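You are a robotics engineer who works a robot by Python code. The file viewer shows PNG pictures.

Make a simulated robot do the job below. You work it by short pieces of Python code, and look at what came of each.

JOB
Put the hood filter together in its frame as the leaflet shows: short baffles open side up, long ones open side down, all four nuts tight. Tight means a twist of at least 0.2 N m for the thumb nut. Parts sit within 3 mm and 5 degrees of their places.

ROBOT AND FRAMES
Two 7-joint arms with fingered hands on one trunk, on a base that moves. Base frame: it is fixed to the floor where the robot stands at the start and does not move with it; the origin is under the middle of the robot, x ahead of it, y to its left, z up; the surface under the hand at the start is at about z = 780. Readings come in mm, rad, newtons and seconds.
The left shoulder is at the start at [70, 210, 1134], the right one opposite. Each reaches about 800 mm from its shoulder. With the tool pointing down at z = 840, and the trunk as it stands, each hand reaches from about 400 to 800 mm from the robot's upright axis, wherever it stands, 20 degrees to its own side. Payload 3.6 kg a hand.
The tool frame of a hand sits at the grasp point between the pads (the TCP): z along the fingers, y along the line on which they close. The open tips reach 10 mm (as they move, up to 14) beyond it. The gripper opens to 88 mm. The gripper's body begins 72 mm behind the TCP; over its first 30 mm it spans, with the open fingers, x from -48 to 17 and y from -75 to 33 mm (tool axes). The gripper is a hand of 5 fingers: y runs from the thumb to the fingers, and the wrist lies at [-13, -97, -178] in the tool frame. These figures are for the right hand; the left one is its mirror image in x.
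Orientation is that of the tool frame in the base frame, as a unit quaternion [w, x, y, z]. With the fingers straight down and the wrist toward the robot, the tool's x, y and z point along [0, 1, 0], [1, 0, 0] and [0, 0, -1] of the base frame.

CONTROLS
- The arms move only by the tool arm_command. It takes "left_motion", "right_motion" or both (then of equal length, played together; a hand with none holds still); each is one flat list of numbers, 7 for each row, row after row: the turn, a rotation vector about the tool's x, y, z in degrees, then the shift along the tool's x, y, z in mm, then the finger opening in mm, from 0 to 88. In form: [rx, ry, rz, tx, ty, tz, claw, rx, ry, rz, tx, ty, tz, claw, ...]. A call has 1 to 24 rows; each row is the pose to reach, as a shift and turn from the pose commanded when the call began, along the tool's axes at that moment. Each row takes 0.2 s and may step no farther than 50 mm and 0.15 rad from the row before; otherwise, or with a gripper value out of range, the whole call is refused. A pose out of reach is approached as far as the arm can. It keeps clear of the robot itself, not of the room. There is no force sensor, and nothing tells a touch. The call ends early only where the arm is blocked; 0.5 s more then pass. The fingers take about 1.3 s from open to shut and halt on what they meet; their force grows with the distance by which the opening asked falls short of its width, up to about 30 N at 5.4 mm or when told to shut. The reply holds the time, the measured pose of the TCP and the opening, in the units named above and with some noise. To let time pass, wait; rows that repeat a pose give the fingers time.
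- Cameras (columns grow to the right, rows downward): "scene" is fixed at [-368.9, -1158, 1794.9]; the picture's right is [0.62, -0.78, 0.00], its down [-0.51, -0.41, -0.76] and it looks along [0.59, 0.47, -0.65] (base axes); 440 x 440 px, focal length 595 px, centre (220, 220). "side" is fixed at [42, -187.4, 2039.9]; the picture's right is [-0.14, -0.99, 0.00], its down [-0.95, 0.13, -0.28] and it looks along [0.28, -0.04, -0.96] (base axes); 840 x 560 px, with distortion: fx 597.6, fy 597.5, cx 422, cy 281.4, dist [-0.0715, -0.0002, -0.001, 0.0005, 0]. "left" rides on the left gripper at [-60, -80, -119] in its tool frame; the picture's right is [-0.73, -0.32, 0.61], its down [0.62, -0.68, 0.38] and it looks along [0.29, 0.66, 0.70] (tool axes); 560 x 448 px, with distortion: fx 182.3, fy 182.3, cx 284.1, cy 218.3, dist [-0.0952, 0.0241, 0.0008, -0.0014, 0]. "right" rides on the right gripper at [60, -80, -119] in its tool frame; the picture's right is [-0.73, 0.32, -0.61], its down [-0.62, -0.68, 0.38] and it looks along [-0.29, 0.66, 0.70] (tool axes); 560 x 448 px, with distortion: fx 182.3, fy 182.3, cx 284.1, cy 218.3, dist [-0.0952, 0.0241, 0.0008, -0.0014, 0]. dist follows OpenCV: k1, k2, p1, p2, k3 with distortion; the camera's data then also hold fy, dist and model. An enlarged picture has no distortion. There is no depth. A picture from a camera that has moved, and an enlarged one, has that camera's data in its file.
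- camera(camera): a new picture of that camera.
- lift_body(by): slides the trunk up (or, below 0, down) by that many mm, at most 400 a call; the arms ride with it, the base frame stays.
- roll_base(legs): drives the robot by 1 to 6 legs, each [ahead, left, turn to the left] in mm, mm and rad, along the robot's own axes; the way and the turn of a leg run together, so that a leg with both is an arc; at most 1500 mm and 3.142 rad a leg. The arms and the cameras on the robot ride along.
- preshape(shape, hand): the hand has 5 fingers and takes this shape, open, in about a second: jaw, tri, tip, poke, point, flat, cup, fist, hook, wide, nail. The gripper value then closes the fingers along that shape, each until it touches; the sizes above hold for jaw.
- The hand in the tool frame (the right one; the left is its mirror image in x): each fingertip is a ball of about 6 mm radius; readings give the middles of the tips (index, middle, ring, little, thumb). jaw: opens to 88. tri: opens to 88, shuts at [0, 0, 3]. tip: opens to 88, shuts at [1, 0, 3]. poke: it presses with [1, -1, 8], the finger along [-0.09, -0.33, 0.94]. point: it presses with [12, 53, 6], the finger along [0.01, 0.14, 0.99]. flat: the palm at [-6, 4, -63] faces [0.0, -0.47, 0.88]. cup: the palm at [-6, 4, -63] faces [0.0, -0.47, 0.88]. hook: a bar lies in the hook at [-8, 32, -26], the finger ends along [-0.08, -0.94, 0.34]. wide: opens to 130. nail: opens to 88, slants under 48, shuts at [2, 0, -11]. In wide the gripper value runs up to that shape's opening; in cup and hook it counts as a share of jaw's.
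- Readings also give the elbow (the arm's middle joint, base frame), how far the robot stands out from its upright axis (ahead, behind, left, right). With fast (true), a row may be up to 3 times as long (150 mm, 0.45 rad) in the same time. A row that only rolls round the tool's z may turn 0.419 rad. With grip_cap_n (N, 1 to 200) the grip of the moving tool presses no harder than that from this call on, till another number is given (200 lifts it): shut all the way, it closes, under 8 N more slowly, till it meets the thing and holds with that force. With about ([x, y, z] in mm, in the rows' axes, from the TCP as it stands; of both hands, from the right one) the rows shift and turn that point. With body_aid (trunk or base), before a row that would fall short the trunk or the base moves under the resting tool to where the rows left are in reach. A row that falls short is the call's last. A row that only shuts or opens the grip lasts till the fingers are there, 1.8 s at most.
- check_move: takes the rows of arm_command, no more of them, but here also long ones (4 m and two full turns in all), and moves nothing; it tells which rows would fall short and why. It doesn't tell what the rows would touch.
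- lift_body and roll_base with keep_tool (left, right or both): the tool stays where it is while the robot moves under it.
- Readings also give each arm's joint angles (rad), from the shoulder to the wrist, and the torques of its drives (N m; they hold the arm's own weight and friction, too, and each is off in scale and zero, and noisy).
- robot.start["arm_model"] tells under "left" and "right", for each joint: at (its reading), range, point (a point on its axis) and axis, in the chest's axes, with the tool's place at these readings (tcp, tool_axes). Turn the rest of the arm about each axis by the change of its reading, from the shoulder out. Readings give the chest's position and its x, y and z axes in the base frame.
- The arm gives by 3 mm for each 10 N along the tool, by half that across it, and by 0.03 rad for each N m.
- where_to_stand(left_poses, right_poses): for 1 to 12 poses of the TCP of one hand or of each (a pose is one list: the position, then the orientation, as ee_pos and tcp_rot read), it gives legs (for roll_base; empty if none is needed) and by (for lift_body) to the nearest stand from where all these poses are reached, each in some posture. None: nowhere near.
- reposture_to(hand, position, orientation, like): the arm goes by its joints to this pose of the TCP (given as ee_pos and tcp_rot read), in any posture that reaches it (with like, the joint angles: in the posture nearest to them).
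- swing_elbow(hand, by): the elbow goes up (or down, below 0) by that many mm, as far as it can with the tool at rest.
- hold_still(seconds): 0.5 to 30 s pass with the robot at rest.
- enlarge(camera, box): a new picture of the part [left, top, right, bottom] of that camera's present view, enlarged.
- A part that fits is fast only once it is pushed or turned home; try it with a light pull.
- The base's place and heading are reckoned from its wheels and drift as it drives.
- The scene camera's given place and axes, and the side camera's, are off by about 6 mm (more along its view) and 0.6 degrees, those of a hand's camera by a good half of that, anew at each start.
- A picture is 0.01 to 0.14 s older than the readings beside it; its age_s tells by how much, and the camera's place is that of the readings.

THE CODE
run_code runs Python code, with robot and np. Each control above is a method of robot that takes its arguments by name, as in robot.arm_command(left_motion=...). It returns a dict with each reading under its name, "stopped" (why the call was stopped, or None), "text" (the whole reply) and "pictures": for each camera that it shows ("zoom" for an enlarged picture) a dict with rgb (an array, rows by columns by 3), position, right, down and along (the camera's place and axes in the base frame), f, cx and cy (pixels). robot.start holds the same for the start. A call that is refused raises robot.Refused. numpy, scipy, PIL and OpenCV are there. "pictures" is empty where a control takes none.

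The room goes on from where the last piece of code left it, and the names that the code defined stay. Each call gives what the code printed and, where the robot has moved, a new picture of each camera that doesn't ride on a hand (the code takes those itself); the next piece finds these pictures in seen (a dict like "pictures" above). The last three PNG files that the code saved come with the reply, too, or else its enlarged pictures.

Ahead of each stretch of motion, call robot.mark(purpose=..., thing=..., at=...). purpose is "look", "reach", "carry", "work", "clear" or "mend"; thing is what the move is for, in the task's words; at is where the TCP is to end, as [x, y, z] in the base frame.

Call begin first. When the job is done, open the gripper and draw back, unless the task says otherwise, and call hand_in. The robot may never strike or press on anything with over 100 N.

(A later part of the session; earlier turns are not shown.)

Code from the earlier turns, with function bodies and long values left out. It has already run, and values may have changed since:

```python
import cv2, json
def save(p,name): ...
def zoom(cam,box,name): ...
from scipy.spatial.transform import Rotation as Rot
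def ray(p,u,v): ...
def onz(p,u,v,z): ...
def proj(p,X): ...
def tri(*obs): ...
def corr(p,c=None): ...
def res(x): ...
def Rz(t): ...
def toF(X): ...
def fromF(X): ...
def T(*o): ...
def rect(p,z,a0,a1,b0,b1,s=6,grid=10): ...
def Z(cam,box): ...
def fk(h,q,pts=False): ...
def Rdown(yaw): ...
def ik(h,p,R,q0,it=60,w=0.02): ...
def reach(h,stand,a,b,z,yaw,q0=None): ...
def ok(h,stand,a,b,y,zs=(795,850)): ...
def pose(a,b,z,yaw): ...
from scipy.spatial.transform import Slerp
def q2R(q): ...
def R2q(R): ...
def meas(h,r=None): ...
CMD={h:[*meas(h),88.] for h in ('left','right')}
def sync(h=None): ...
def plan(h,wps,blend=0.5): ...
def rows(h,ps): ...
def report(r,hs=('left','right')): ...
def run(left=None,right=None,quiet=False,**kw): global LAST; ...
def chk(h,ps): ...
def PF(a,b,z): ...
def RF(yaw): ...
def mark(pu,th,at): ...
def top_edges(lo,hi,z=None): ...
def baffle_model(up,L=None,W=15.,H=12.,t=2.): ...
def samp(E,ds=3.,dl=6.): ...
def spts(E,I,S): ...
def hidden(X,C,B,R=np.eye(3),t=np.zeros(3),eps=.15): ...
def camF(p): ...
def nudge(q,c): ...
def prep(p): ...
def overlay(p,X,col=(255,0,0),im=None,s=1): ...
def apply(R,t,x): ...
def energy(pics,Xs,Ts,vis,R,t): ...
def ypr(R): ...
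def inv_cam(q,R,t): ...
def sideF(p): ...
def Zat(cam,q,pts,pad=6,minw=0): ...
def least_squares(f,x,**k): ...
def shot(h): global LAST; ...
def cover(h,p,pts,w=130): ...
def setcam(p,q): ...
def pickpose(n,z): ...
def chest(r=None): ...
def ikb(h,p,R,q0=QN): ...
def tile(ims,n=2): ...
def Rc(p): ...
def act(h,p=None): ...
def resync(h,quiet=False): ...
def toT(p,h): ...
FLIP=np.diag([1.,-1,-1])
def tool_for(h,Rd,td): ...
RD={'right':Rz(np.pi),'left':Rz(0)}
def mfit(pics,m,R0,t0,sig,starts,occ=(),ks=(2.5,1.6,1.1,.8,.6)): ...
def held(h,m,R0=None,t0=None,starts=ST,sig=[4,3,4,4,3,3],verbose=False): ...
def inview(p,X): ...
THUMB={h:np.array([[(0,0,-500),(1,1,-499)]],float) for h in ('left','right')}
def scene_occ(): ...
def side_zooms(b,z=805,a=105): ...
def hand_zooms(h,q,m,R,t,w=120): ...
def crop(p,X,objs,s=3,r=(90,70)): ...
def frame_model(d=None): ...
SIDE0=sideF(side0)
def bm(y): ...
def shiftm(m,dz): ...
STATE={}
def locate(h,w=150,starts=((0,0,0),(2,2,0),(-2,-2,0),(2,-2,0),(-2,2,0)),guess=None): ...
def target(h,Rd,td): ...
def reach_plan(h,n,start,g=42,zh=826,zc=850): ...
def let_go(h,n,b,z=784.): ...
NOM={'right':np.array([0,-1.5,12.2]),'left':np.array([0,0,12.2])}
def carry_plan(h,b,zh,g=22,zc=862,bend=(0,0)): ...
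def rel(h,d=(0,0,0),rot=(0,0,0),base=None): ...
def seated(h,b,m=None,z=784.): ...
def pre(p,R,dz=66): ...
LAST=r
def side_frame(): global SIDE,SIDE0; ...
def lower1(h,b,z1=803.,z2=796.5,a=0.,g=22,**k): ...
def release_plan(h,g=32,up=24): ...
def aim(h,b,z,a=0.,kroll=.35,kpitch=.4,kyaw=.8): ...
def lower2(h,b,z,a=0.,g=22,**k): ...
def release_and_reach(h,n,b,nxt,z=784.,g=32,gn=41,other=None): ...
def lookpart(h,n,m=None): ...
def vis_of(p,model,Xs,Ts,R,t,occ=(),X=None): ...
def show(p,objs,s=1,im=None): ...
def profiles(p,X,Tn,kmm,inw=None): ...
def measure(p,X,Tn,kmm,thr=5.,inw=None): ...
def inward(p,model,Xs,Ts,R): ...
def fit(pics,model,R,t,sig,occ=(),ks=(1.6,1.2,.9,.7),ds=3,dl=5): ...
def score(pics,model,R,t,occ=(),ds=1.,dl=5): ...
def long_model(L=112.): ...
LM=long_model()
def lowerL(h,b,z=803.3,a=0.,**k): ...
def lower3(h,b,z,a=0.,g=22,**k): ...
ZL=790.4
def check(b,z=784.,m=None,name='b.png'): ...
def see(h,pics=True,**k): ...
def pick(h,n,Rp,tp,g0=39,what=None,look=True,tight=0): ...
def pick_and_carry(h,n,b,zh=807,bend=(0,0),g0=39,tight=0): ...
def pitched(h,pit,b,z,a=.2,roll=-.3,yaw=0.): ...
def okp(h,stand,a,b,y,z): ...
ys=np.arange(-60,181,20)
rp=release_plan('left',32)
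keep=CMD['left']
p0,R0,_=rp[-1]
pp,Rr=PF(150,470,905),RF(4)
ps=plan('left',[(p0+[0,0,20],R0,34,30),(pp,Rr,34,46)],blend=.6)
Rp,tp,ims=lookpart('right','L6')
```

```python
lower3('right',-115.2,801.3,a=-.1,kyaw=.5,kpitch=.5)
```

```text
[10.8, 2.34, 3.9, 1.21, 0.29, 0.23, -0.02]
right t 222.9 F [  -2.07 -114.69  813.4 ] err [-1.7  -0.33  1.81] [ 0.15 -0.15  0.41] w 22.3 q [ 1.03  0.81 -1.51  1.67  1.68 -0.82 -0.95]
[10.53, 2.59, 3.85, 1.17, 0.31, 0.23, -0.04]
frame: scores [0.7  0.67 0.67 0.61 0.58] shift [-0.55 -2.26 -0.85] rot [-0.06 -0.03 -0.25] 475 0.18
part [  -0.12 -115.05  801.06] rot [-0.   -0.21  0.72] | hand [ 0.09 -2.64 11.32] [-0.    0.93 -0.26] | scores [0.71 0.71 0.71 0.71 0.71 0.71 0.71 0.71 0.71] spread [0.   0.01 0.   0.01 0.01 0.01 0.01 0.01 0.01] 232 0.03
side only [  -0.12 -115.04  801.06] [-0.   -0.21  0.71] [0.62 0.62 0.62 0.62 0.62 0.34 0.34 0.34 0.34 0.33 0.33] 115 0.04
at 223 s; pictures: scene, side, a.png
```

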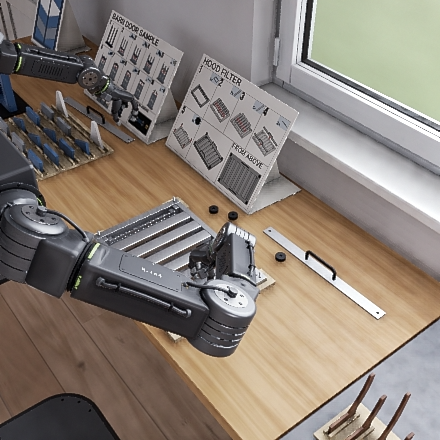

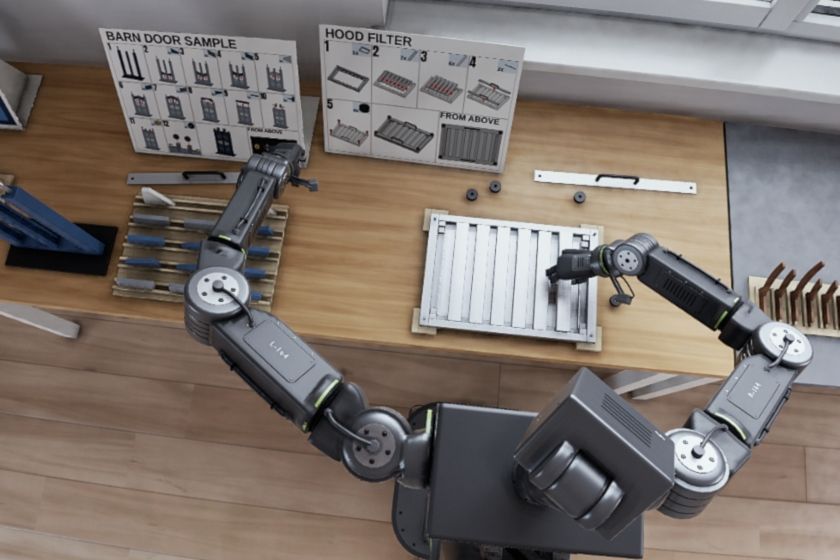

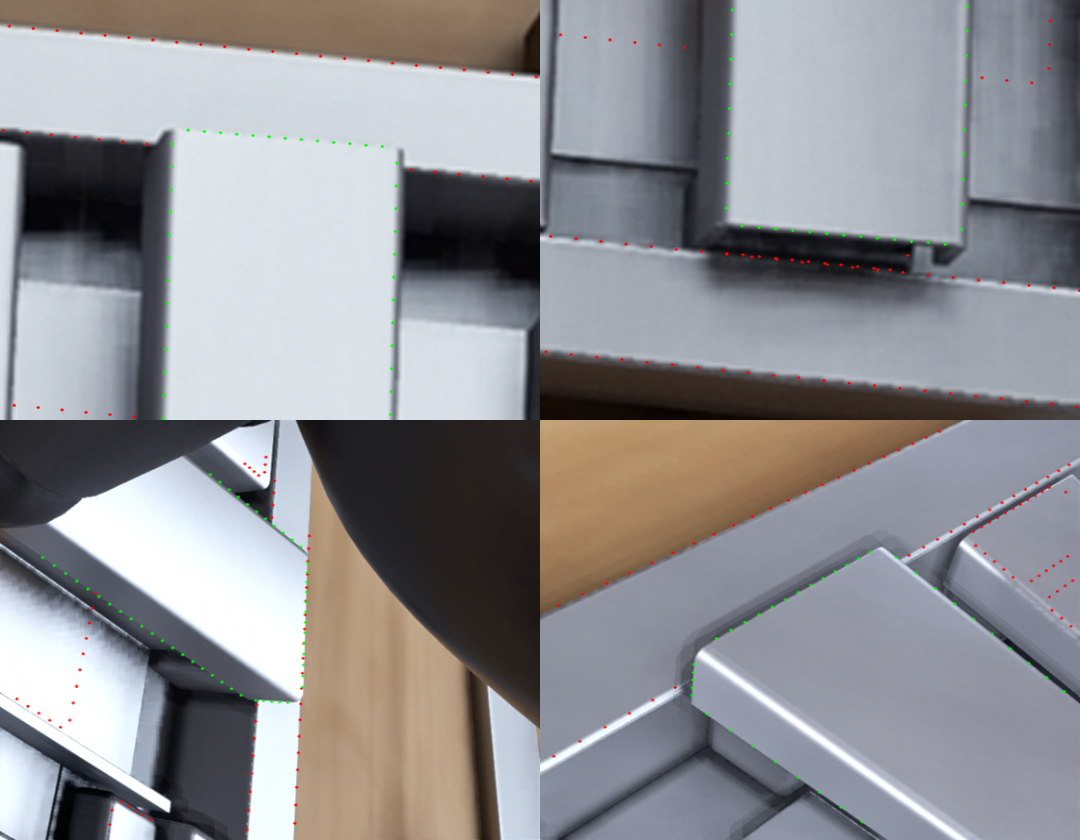

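```python
lower3('right',-115.0,798.,a=-.1,kyaw=.85,kpitch=.3)
```

```text
[10.53, 2.59, 3.85, 1.17, 0.31, 0.23, -0.04]
right t 224.5 F [  -1.22 -114.38  809.7 ] err [-0.87 -0.25  1.17] [-0.1  -0.3   0.56] w 23.8 q [ 1.03  0.81 -1.51  1.66  1.68 -0.81 -0.95]
[10.8, 2.29, 3.73, 1.46, 0.3, 0.24, -0.02]
frame: scores [0.67 0.67 0.67 0.67 0.65] shift [-0.11 -1.43 -0.48] rot [-0.06 -0.06 -0.28] 534 0.18
part [   0.13 -114.89  797.92] rot [-0.03  0.27 -0.12] | hand [ 0.16 -2.51 11.1 ] [-0.    1.32  0.09] | scores [0.68 0.68 0.68 0.68 0.68 0.68 0.68 0.68 0.68] spread [0.   0.01 0.01 0.   0.01 0.01 0.01 0.   0.  ] 225 0.05
side only [   0.03 -114.9   797.92] [-0.03  0.27 -0.07] [0.63 0.63 0.63 0.63 0.63 0.35 0.35 0.35 0.28 0.28 0.28] 115 0.05
at 225 s; pictures: scene, side, a.png
```

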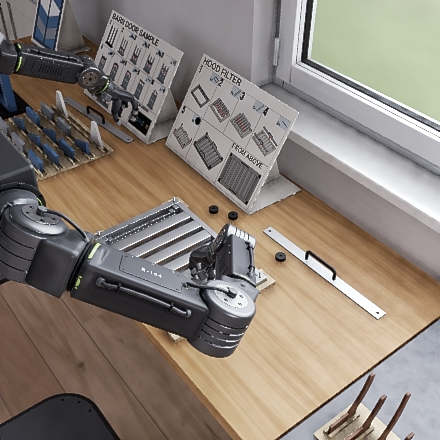

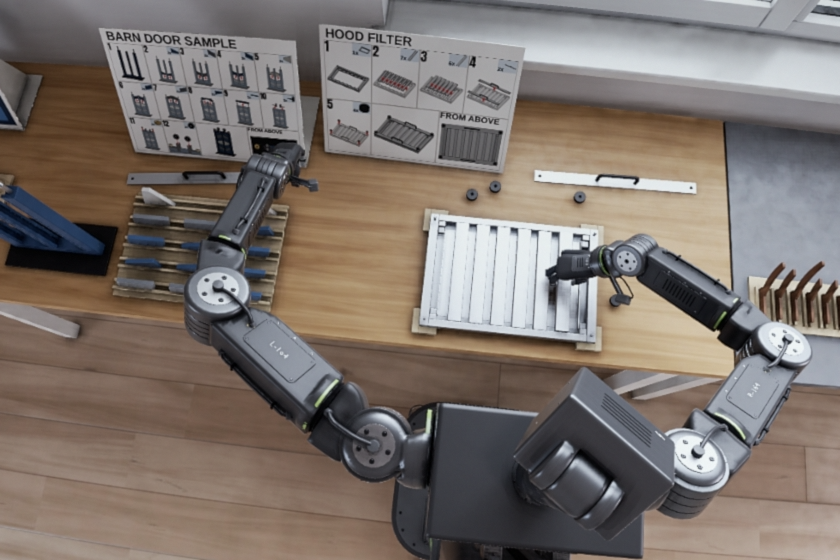

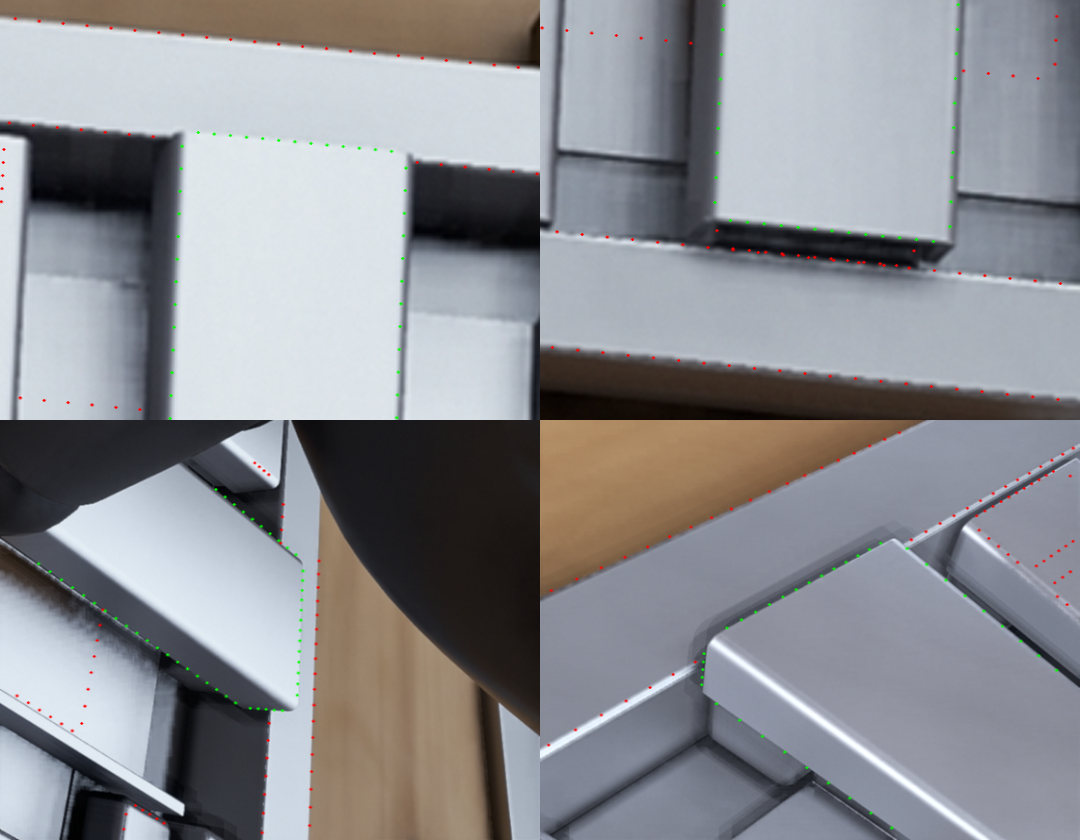

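```python
z1=Z('side',[520,150,710,215]);z2=Z('side',[440,65,520,120]);z3=Z('side',[320,95,440,165]);z4=Z('side',[430,110,515,170])
from PIL import Image
Image.fromarray(z1['rgb']).save('a.png')
save(tile([cv2.resize(z['rgb'],(640,440)) for z in (z2,z3,z4)]),'b.png')
zs_=Z('scene',[255,215,395,330]);save(zs_['rgb'],'c.png')
```

```text
at 225 s; pictures: a.png, b.png, c.png
```

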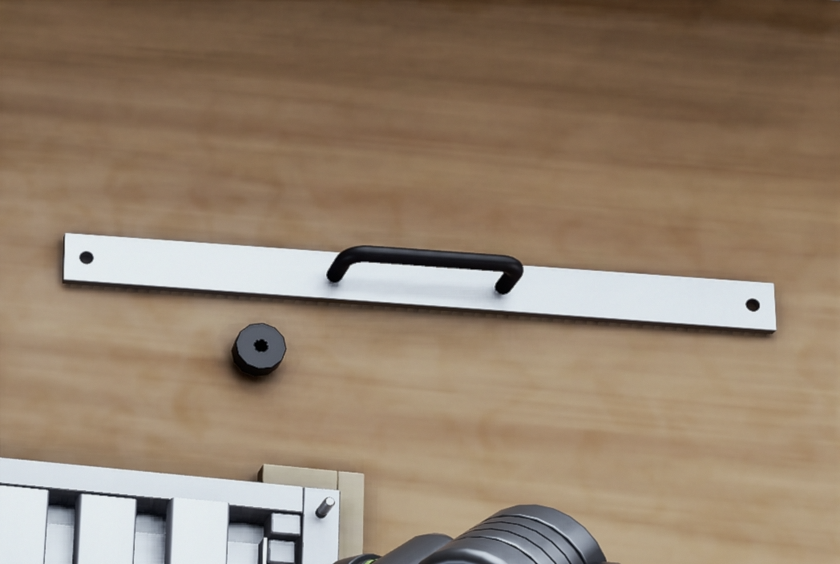

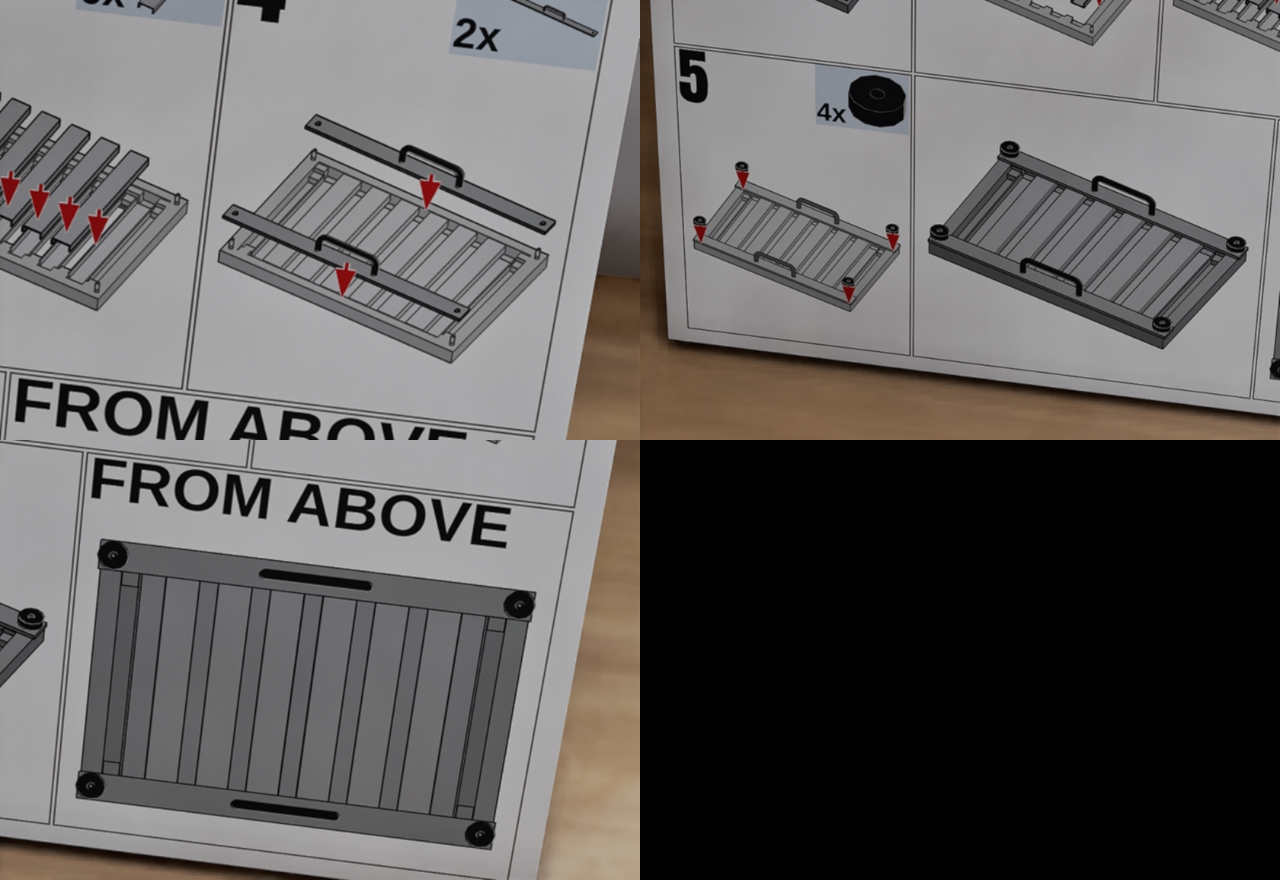

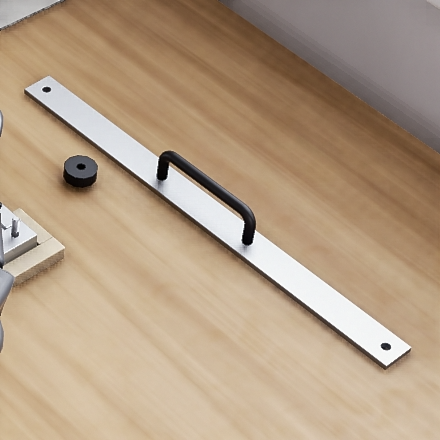

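```python
q=STATE['right']['q']
zr=[setcam(Zat('right',q,[[256,b,795]],minw=93),q) for b in (-50,-229,-400)]
save(tile(z['rgb'] for z in zr),'a.png')
zsd=[sideF(Zat('side',SIDE0,[[256,b,790]])) for b in (-100,-229,-360)]
save(tile([z['rgb'] for z in zsd]),'b.png')
zsc=camF(Z('scene',[285,230,358,303]));save(cv2.resize(zsc['rgb'],(880,880),interpolation=cv2.INTER_CUBIC),'c.png')
```

```text
at 225 s; pictures: a.png, b.png, c.png
```

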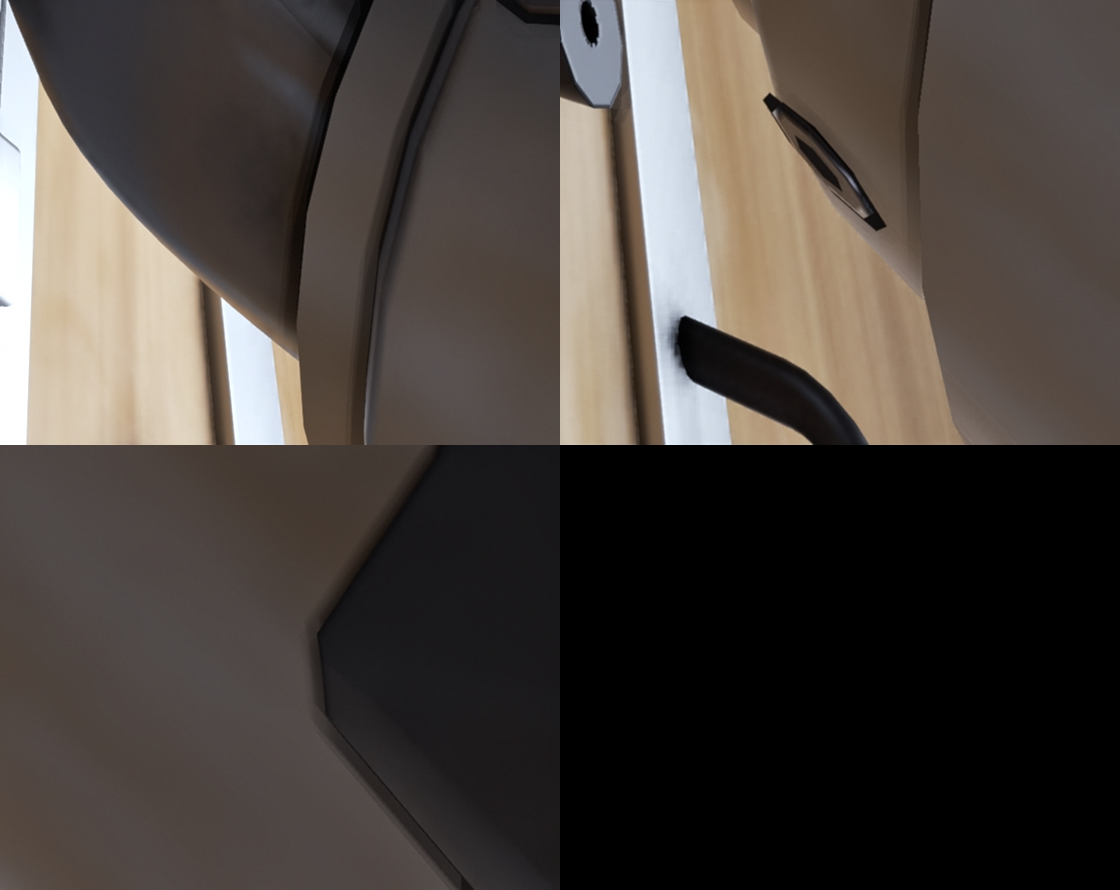

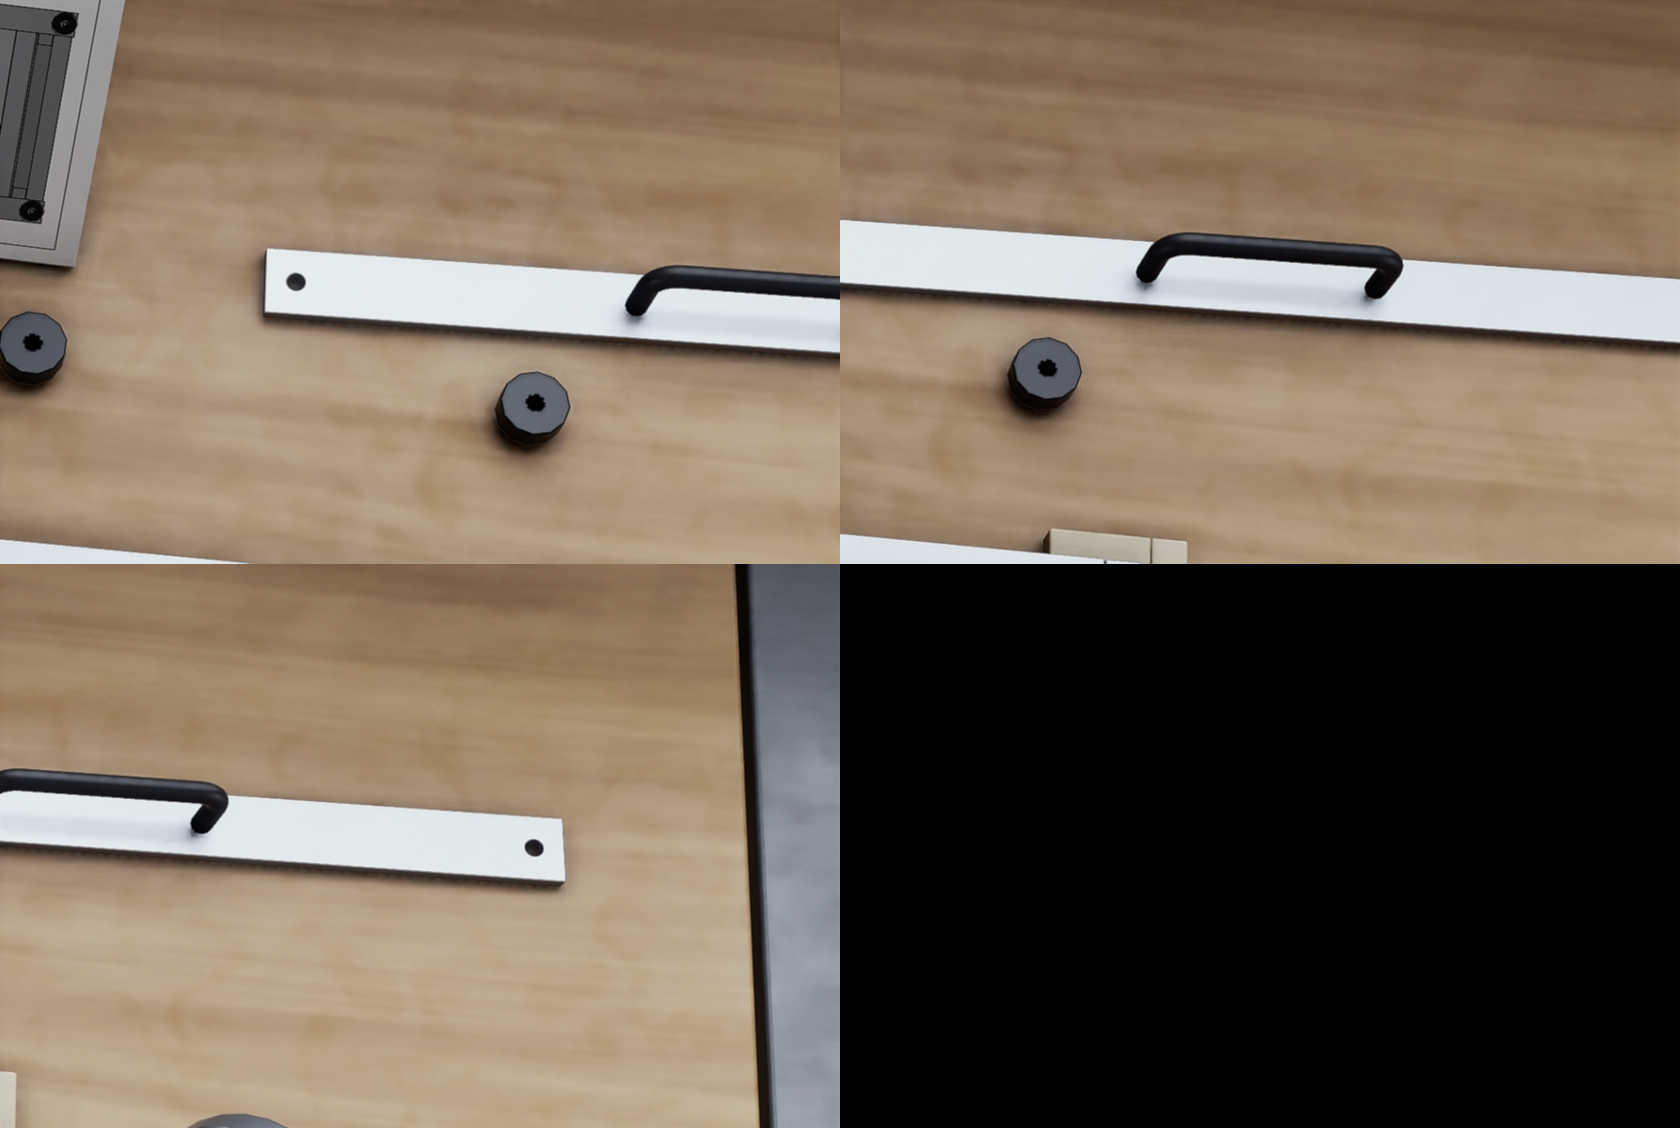

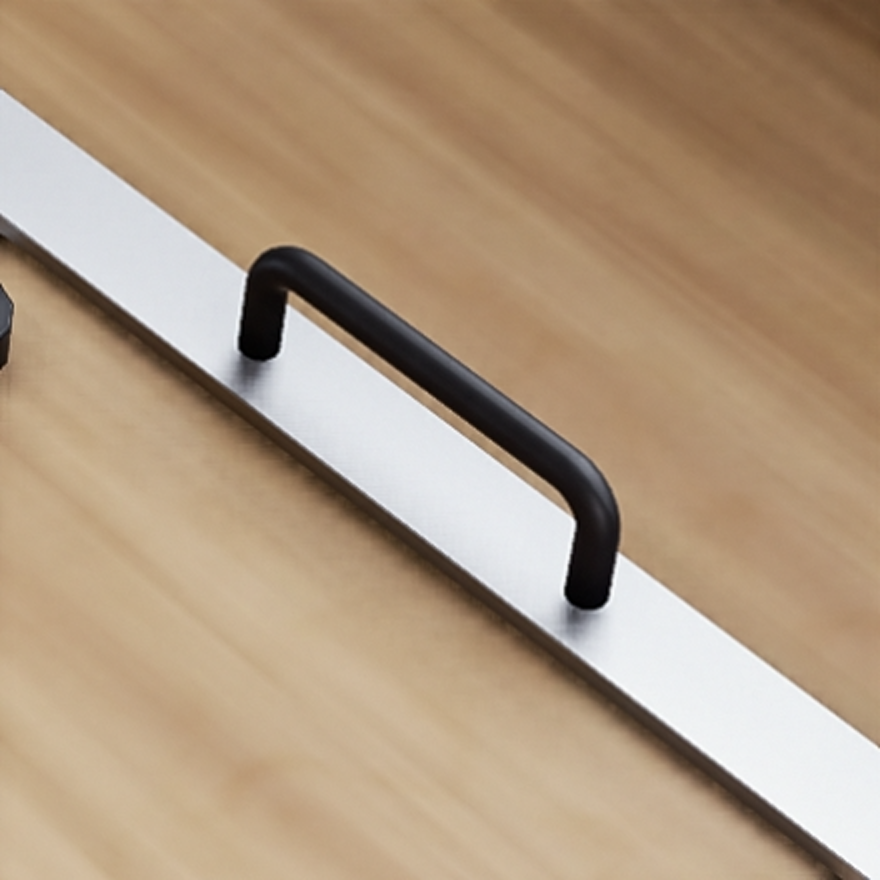

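```python
zt=785
for nm,p,u,v in [('LF',zsd[0],267,248.5),('LN',zsd[0],265,312),('Lhole',zsd[0],296,281.5),('RF',zsd[2],562,819.5-564),('RN',zsd[2],564.5,880.5-564),('Rhole',zsd[2],534,848-564),('postL',zsd[1],1146-840,274),('postR',zsd[1],1375-840,290)]:
    print(nm,onz(p,u,v,zt))
print('hole d',np.linalg.norm(onz(zsd[0],286.3,281.5,zt)-onz(zsd[0],305.7,281.5,zt)))
# scene: posts
pl=onz(zsc,259/2,346/2,zt);pr=onz(zsc,587/2,593/2,zt);print(pl,pr)
print('post d',np.linalg.norm(onz(zsc,565/2,593/2,zt)-onz(zsc,610/2,593/2,zt)))
mid=(pl+pr)/2
for hgt in (26,28,30,32,34): print(hgt,proj(zsc,mid+[0,0,hgt])*2, proj(zsd[1],(onz(zsd[1],306,274,zt)+onz(zsd[1],535,290,zt))/2+[0,0,hgt])+[840,0])
print(proj(zsc,[mid+[-13,0,0],mid+[-13,0,-4]])*2)
```

```text
LF [268.78 -41.54 785.  ]
LN [241.24 -42.21 785.  ]
Lhole [255.64 -53.63 785.  ]
RF [ 278.09 -421.54  785.  ]
RN [ 251.19 -421.9   785.  ]
Rhole [ 264.28 -410.07  785.  ]
postL [ 258.3  -186.63  785.  ]
postR [ 260.66 -277.02  785.  ]
hole d 7.627464805975612
[ 257.99 -180.81  785.  ] [ 260.14 -270.81  785.  ]
post d 8.844267806225897
26 [[434.44 373.3 ]] [[1281.    252.58]]
28 [[435.57 365.98]] [[1282.62  250.27]]
30 [[436.7  358.66]] [[1284.24  247.96]]
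32 [[437.83 351.32]] [[1285.86  245.64]]
34 [[438.97 343.96]] [[1287.49  243.31]]
[[373.4  495.15]
 [371.27 509.41]]
at 225 s; pictures: none, as the robot has not moved
```

```python
h='right'
p0,R0,_=CMD[h];pd=p0-[0,0,2.2]
keep=list(CMD[h]);CMD[h]=[pd,R0,22];rp=release_plan(h,32)
CMD[h]=list(rp[-1]);Rb1=RF(1.4);ph=PF(258.5,-230.5,838)
sl=Slerp([0,1],Rot.from_matrix([R0,Rb1]));up=rp[-1][0].copy();up[2]=848;over=ph.copy();over[2]=860;mid=(up+over)/2;mid[2]=872
ps=plan(h,[(up,R0,34,30),(mid,sl(.5).as_matrix(),34,44),(over,Rb1,34,44),(ph,Rb1,34,18)],blend=.6)
CMD[h]=keep
r=chk(h,[(pd,R0,22)]+rp+ps);assert 'every row' in r['text']
run(right=[(p0-[0,0,1.1],R0,22),(pd,R0,22)],quiet=True);print(LAST['right_joint torques'])
mark('clear','long baffle',rp[-1][0]);run(right=rp[:1],quiet=True);let_go(h,'L6',-115,ZL)
mark('reach','handle bar',PF(258.5,-230.5,817));run(right=rp[1:]+ps);resync(h)
check(-115,ZL,LM)
```

```text
right 18 every row is in reach
right fingertips at the last pose, as now bent (base frame): [[600.0, -708.0, 835.0], [598.0, -722.0, 834.0], [574.0, -731.0, 891.0], [571.0, -741.0, 896.0], [562.0, -706.0, 836.0]]
[10.39, 1.78, 3.9, 1.18, 0.32, 0.26, -0.05]
right t 231.0 F [ 258.63 -232.4   837.8 ] err [-0.33 -1.87 -0.2 ] [ 0.23 -0.11  0.06] w 34.2 q [ 1.2   0.43 -1.45  0.75  1.08 -0.69  0.46]
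right actual F [ 257.6  -229.97  837.12] off [-0.9   0.53 -0.88] [ 0.18 -0.    0.1 ]
lies at [   0.2  -115.19  790.4 ] [ 0.1 -0.   0. ] score 0.89 0.11
at 231 s; pictures: scene, side, b.png
```

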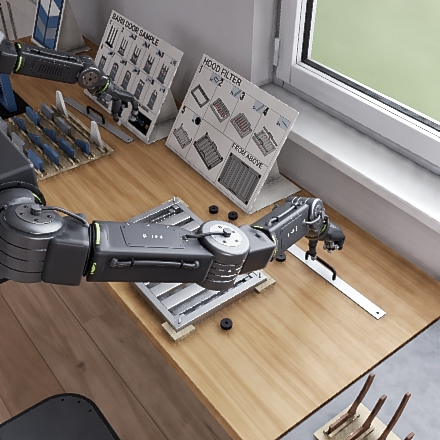

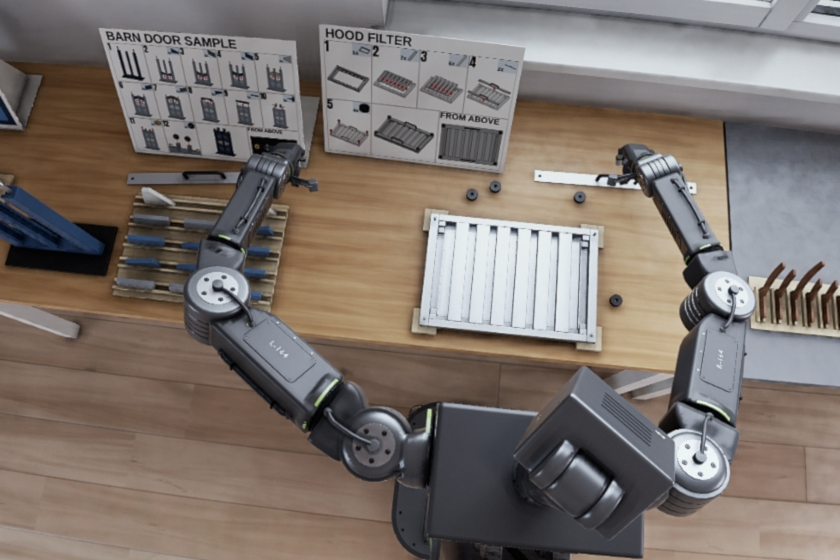

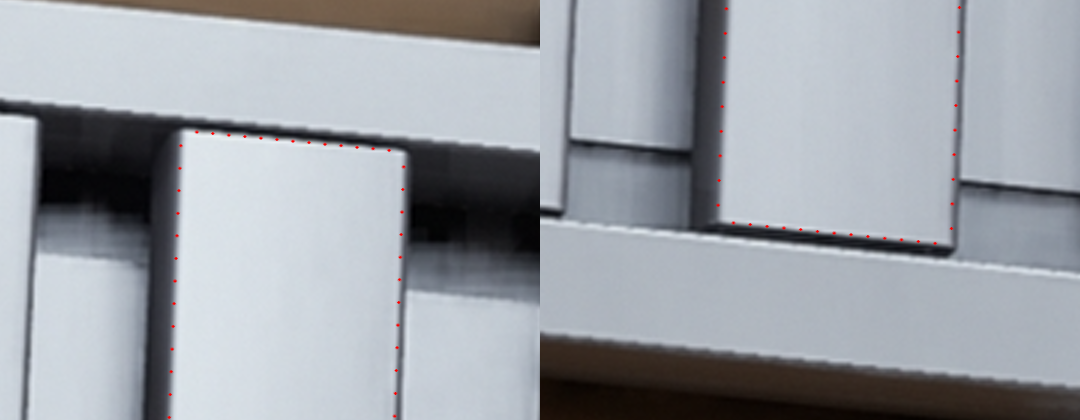

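```python
print(FLIP,RD,THUMB)
def bar_model(L=190.,W=13.8,T=4.,hx=178.,hr=3.75):
    B=np.array([((-L,-W,0),(L,W,T-.05)),((-49.5,-5,T+25),(49.5,5,T+35)),((-50,-5,T),(-40,5,T+30)),((40,-5,T),(50,5,T+30))],float);E=[]
    for s in (1,-1):
        E+=[((-L,s*W,T),(L,s*W,T)),((s*L,-W,T),(s*L,W,T))]
        an=np.linspace(0,2*np.pi,11)
        r=hr/np.cos(np.pi/10)
        for a0,a1 in zip(an[:-1],an[1:]): E.append(((s*hx+r*np.cos(a0),r*np.sin(a0),T),(s*hx+r*np.cos(a1),r*np.sin(a1),T)))
    return B,np.array(E,float)
BM=bar_model()
pr=shot('right');q=camF(pr)
Rb,tb=Rz(np.radians(91.4)),np.array([258.5,-230.5,781])
def bar_zooms(h,q,R,t,w=100):
    X=np.array([[x,y,4] for x in np.r_[np.linspace(-192,192,17)] for y in (-15,15)])@R.T+t
    return [setcam(z,q) for z in cover(h,q,X[inview(q,X)],w)]
save(cv2.resize(show(q,[(BM,Rb,tb)],s=2),(1120,896)),'a.png')
zst=[sideF(Zat('side',SIDE0,[[a,b,810]])) for a in (114,-114) for b in (178,-178)]
ims=[]
for z,(a,b) in zip(zst,[(a,b) for a in (114,-114) for b in (178,-178)]):
    u,v=proj(z,np.array([a,b,810.]))[0];u,v=int(u),int(v);im=cv2.resize(z['rgb'][v-50:v+50,u-50:u+50],None,fx=5,fy=5,interpolation=cv2.INTER_CUBIC)
    for zz,c in ((802.6,(255,0,0)),(818.5,(0,255,0))):
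        for t_ in np.linspace(0,2*np.pi,17):
            x,y=(proj(z,np.array([a+3*np.cos(t_),b+3*np.sin(t_),zz]))[0]-[u-50,v-50])*5+2;cv2.circle(im,(int(x),int(y)),1,c,-1)
    ims.append(im)
save(tile(ims),'b.png')
```

```text
[[ 1.  0.  0.]
 [ 0. -1.  0.]
 [ 0.  0. -1.]] {'right': array([[-1., -0.,  0.],
       [ 0., -1.,  0.],
       [ 0.,  0.,  1.]]), 'left': array([[1., 0., 0.],
       [0., 1., 0.],
       [0., 0., 1.]])} {'left': array([[[   0.,    0., -500.],
        [   1.,    1., -499.]]]), 'right': array([[[   0.,    0., -500.],
        [   1.,    1., -499.]]])}
at 231 s; pictures: a.png, b.png
```

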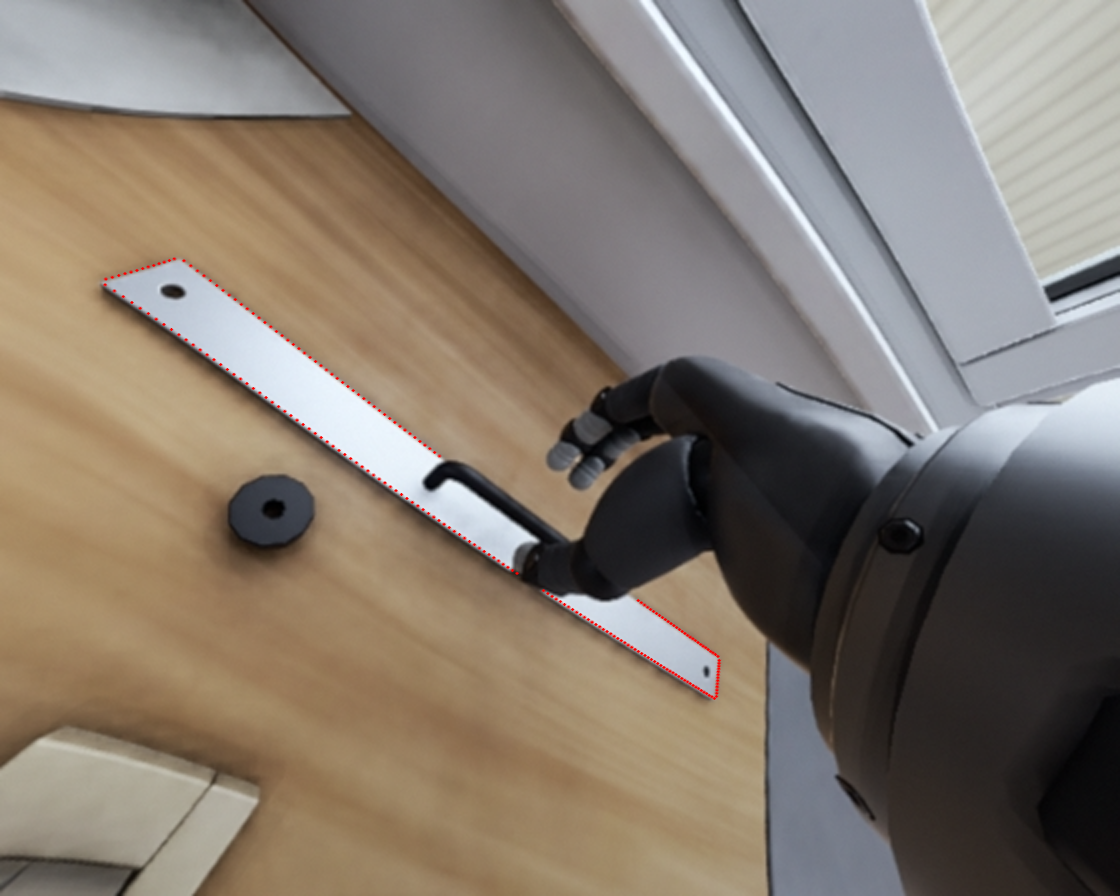

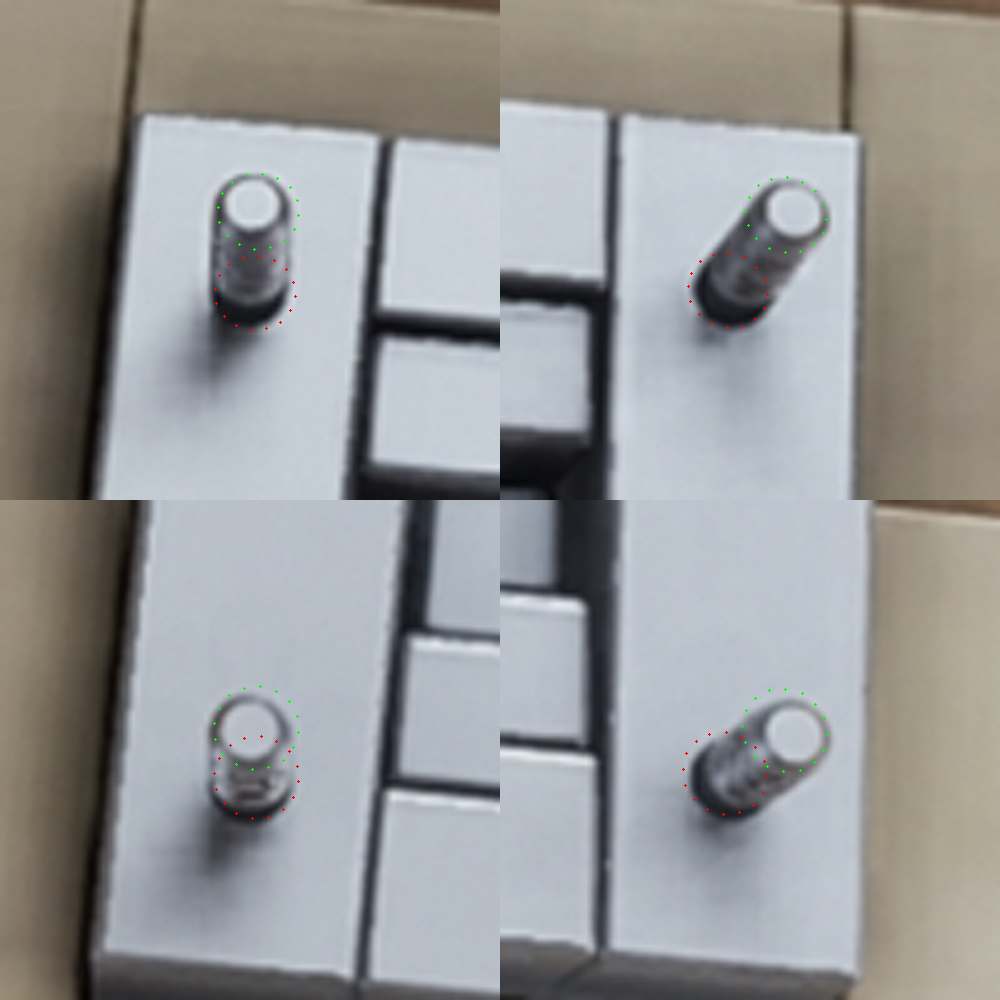

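```python
def bar_model(L=190.,W=13.8,T=4.,hx=178.5,hr=3.7):
    B=np.array([((-L,-W,0),(L,W,T-.05)),((-49.5,-5,T+25),(49.5,5,T+35)),((-50,-5,T),(-40,5,T+30)),((40,-5,T),(50,5,T+30))],float);E=[]
    for s in (1,-1):
        E+=[((-L,s*W,T),(L,s*W,T)),((s*L,-W,T),(s*L,W,T))]
        for a in np.linspace(0,2*np.pi,10,endpoint=False):
            c=np.array([s*hx+hr*np.cos(a),hr*np.sin(a),T]);t=np.array([-np.sin(a),np.cos(a),0])*2.51;E.append((c-t,c+t))
    def rule(p,X,T_,C): return np.ones(len(X),bool) if p['cam']=='side' else ~((X[:,0]*np.sign(C[0])<-5)&(X[:,0]*np.sign(C[0])>-110))
    def pol(p,X,T_):
        o=np.zeros_like(X);hole=np.hypot(np.abs(X[:,0])-hx,X[:,1])<5;lng=np.abs(T_[:,0])>.9
        o[:,1]=-np.sign(X[:,1])*lng;o[:,0]=-np.sign(X[:,0])*~lng
        o[hole]=np.stack([X[hole,0]-np.sign(X[hole,0])*hx,X[hole,1],0*X[hole,1]],1)/hr
        return o
    return B,np.array(E,float),rule,pol
BM=bar_model()
zs=bar_zooms('right',q,Rb,tb)
for L,W in ((190,13.8),(190,13.5),(190,14),(190.5,13.8),(189.5,13.8)):
    m=bar_model(L,W);o=mfit(zs,m,Rb,tb,[4,4,3,.3,.3,1],[(0,0,0,0,0,0),(0,2,0,0,0,0),(0,-2,0,0,0,0)],ks=(3,2,1.3,.9,.7));sc,R,t,inf=o[0];print(L,W,sc,t,ypr(R),inf)
o=mfit(zs,BM,Rb,tb,[4,4,3,.3,.3,1],[(0,0,0,0,0,0),(0,2,0,0,0,0),(0,-2,0,0,0,0)],ks=(3,2,1.3,.9,.7));sc,Rp,tp,inf=o[0]
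ims=[show(z,[(BM,Rp,tp)]) for z in zs]
zh=setcam(Zat('right',q,[tp+[0,20,25]]),q)
X=np.array([[x,y,z] for x in np.linspace(-35,35,15) for y,z in ((0,34),)]+[[45,0,z] for z in np.linspace(4,26,8)])@Rp.T+tp
ims.append(overlay(zh,X,(0,255,0),None,1))
save(tile(ims,3),'a.png')
```

```text
190 13.8 0.8354885895504479 [ 258.23 -230.43  779.85] [91.2   0.16  0.09] {'n': 226, 'med': 0.1, 'sd': array([0.05, 0.33, 0.1 , 0.09, 0.1 , 0.05]), 'x': array([-0.24,  2.12, -1.15, -0.16,  0.09, -0.2 ])}
190 13.5 0.8244626302361081 [ 258.13 -231.4   780.18] [91.37 -0.14 -0.16] {'n': 227, 'med': 0.08, 'sd': array([0.06, 0.31, 0.1 , 0.09, 0.13, 0.04]), 'x': array([-0.43, -2.95, -0.82,  0.15, -0.16, -0.03])}
190 14 0.7670921196371822 [ 258.36 -230.05  779.73] [91.13  0.27  0.26] {'n': 227, 'med': 0.13, 'sd': array([0.07, 0.45, 0.13, 0.13, 0.22, 0.06]), 'x': array([-0.06, -1.46, -1.27, -0.28,  0.25, -0.27])}
190.5 13.8 0.8571273230855375 [ 258.43 -230.44  779.44] [91.18  0.21  0.06] {'n': 232, 'med': 0.07, 'sd': array([0.05, 0.31, 0.1 , 0.09, 0.1 , 0.04]), 'x': array([-0.05, -1.87, -1.56, -0.21,  0.06, -0.22])}
189.5 13.8 0.7432019230448752 [ 258.11 -229.54  780.07] [91.1   0.38  0.12] {'n': 211, 'med': 0.09, 'sd': array([0.06, 0.47, 0.14, 0.13, 0.11, 0.06]), 'x': array([-0.36,  3.09, -0.93, -0.38,  0.11, -0.3 ])}
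at 231 s; pictures: a.png
```

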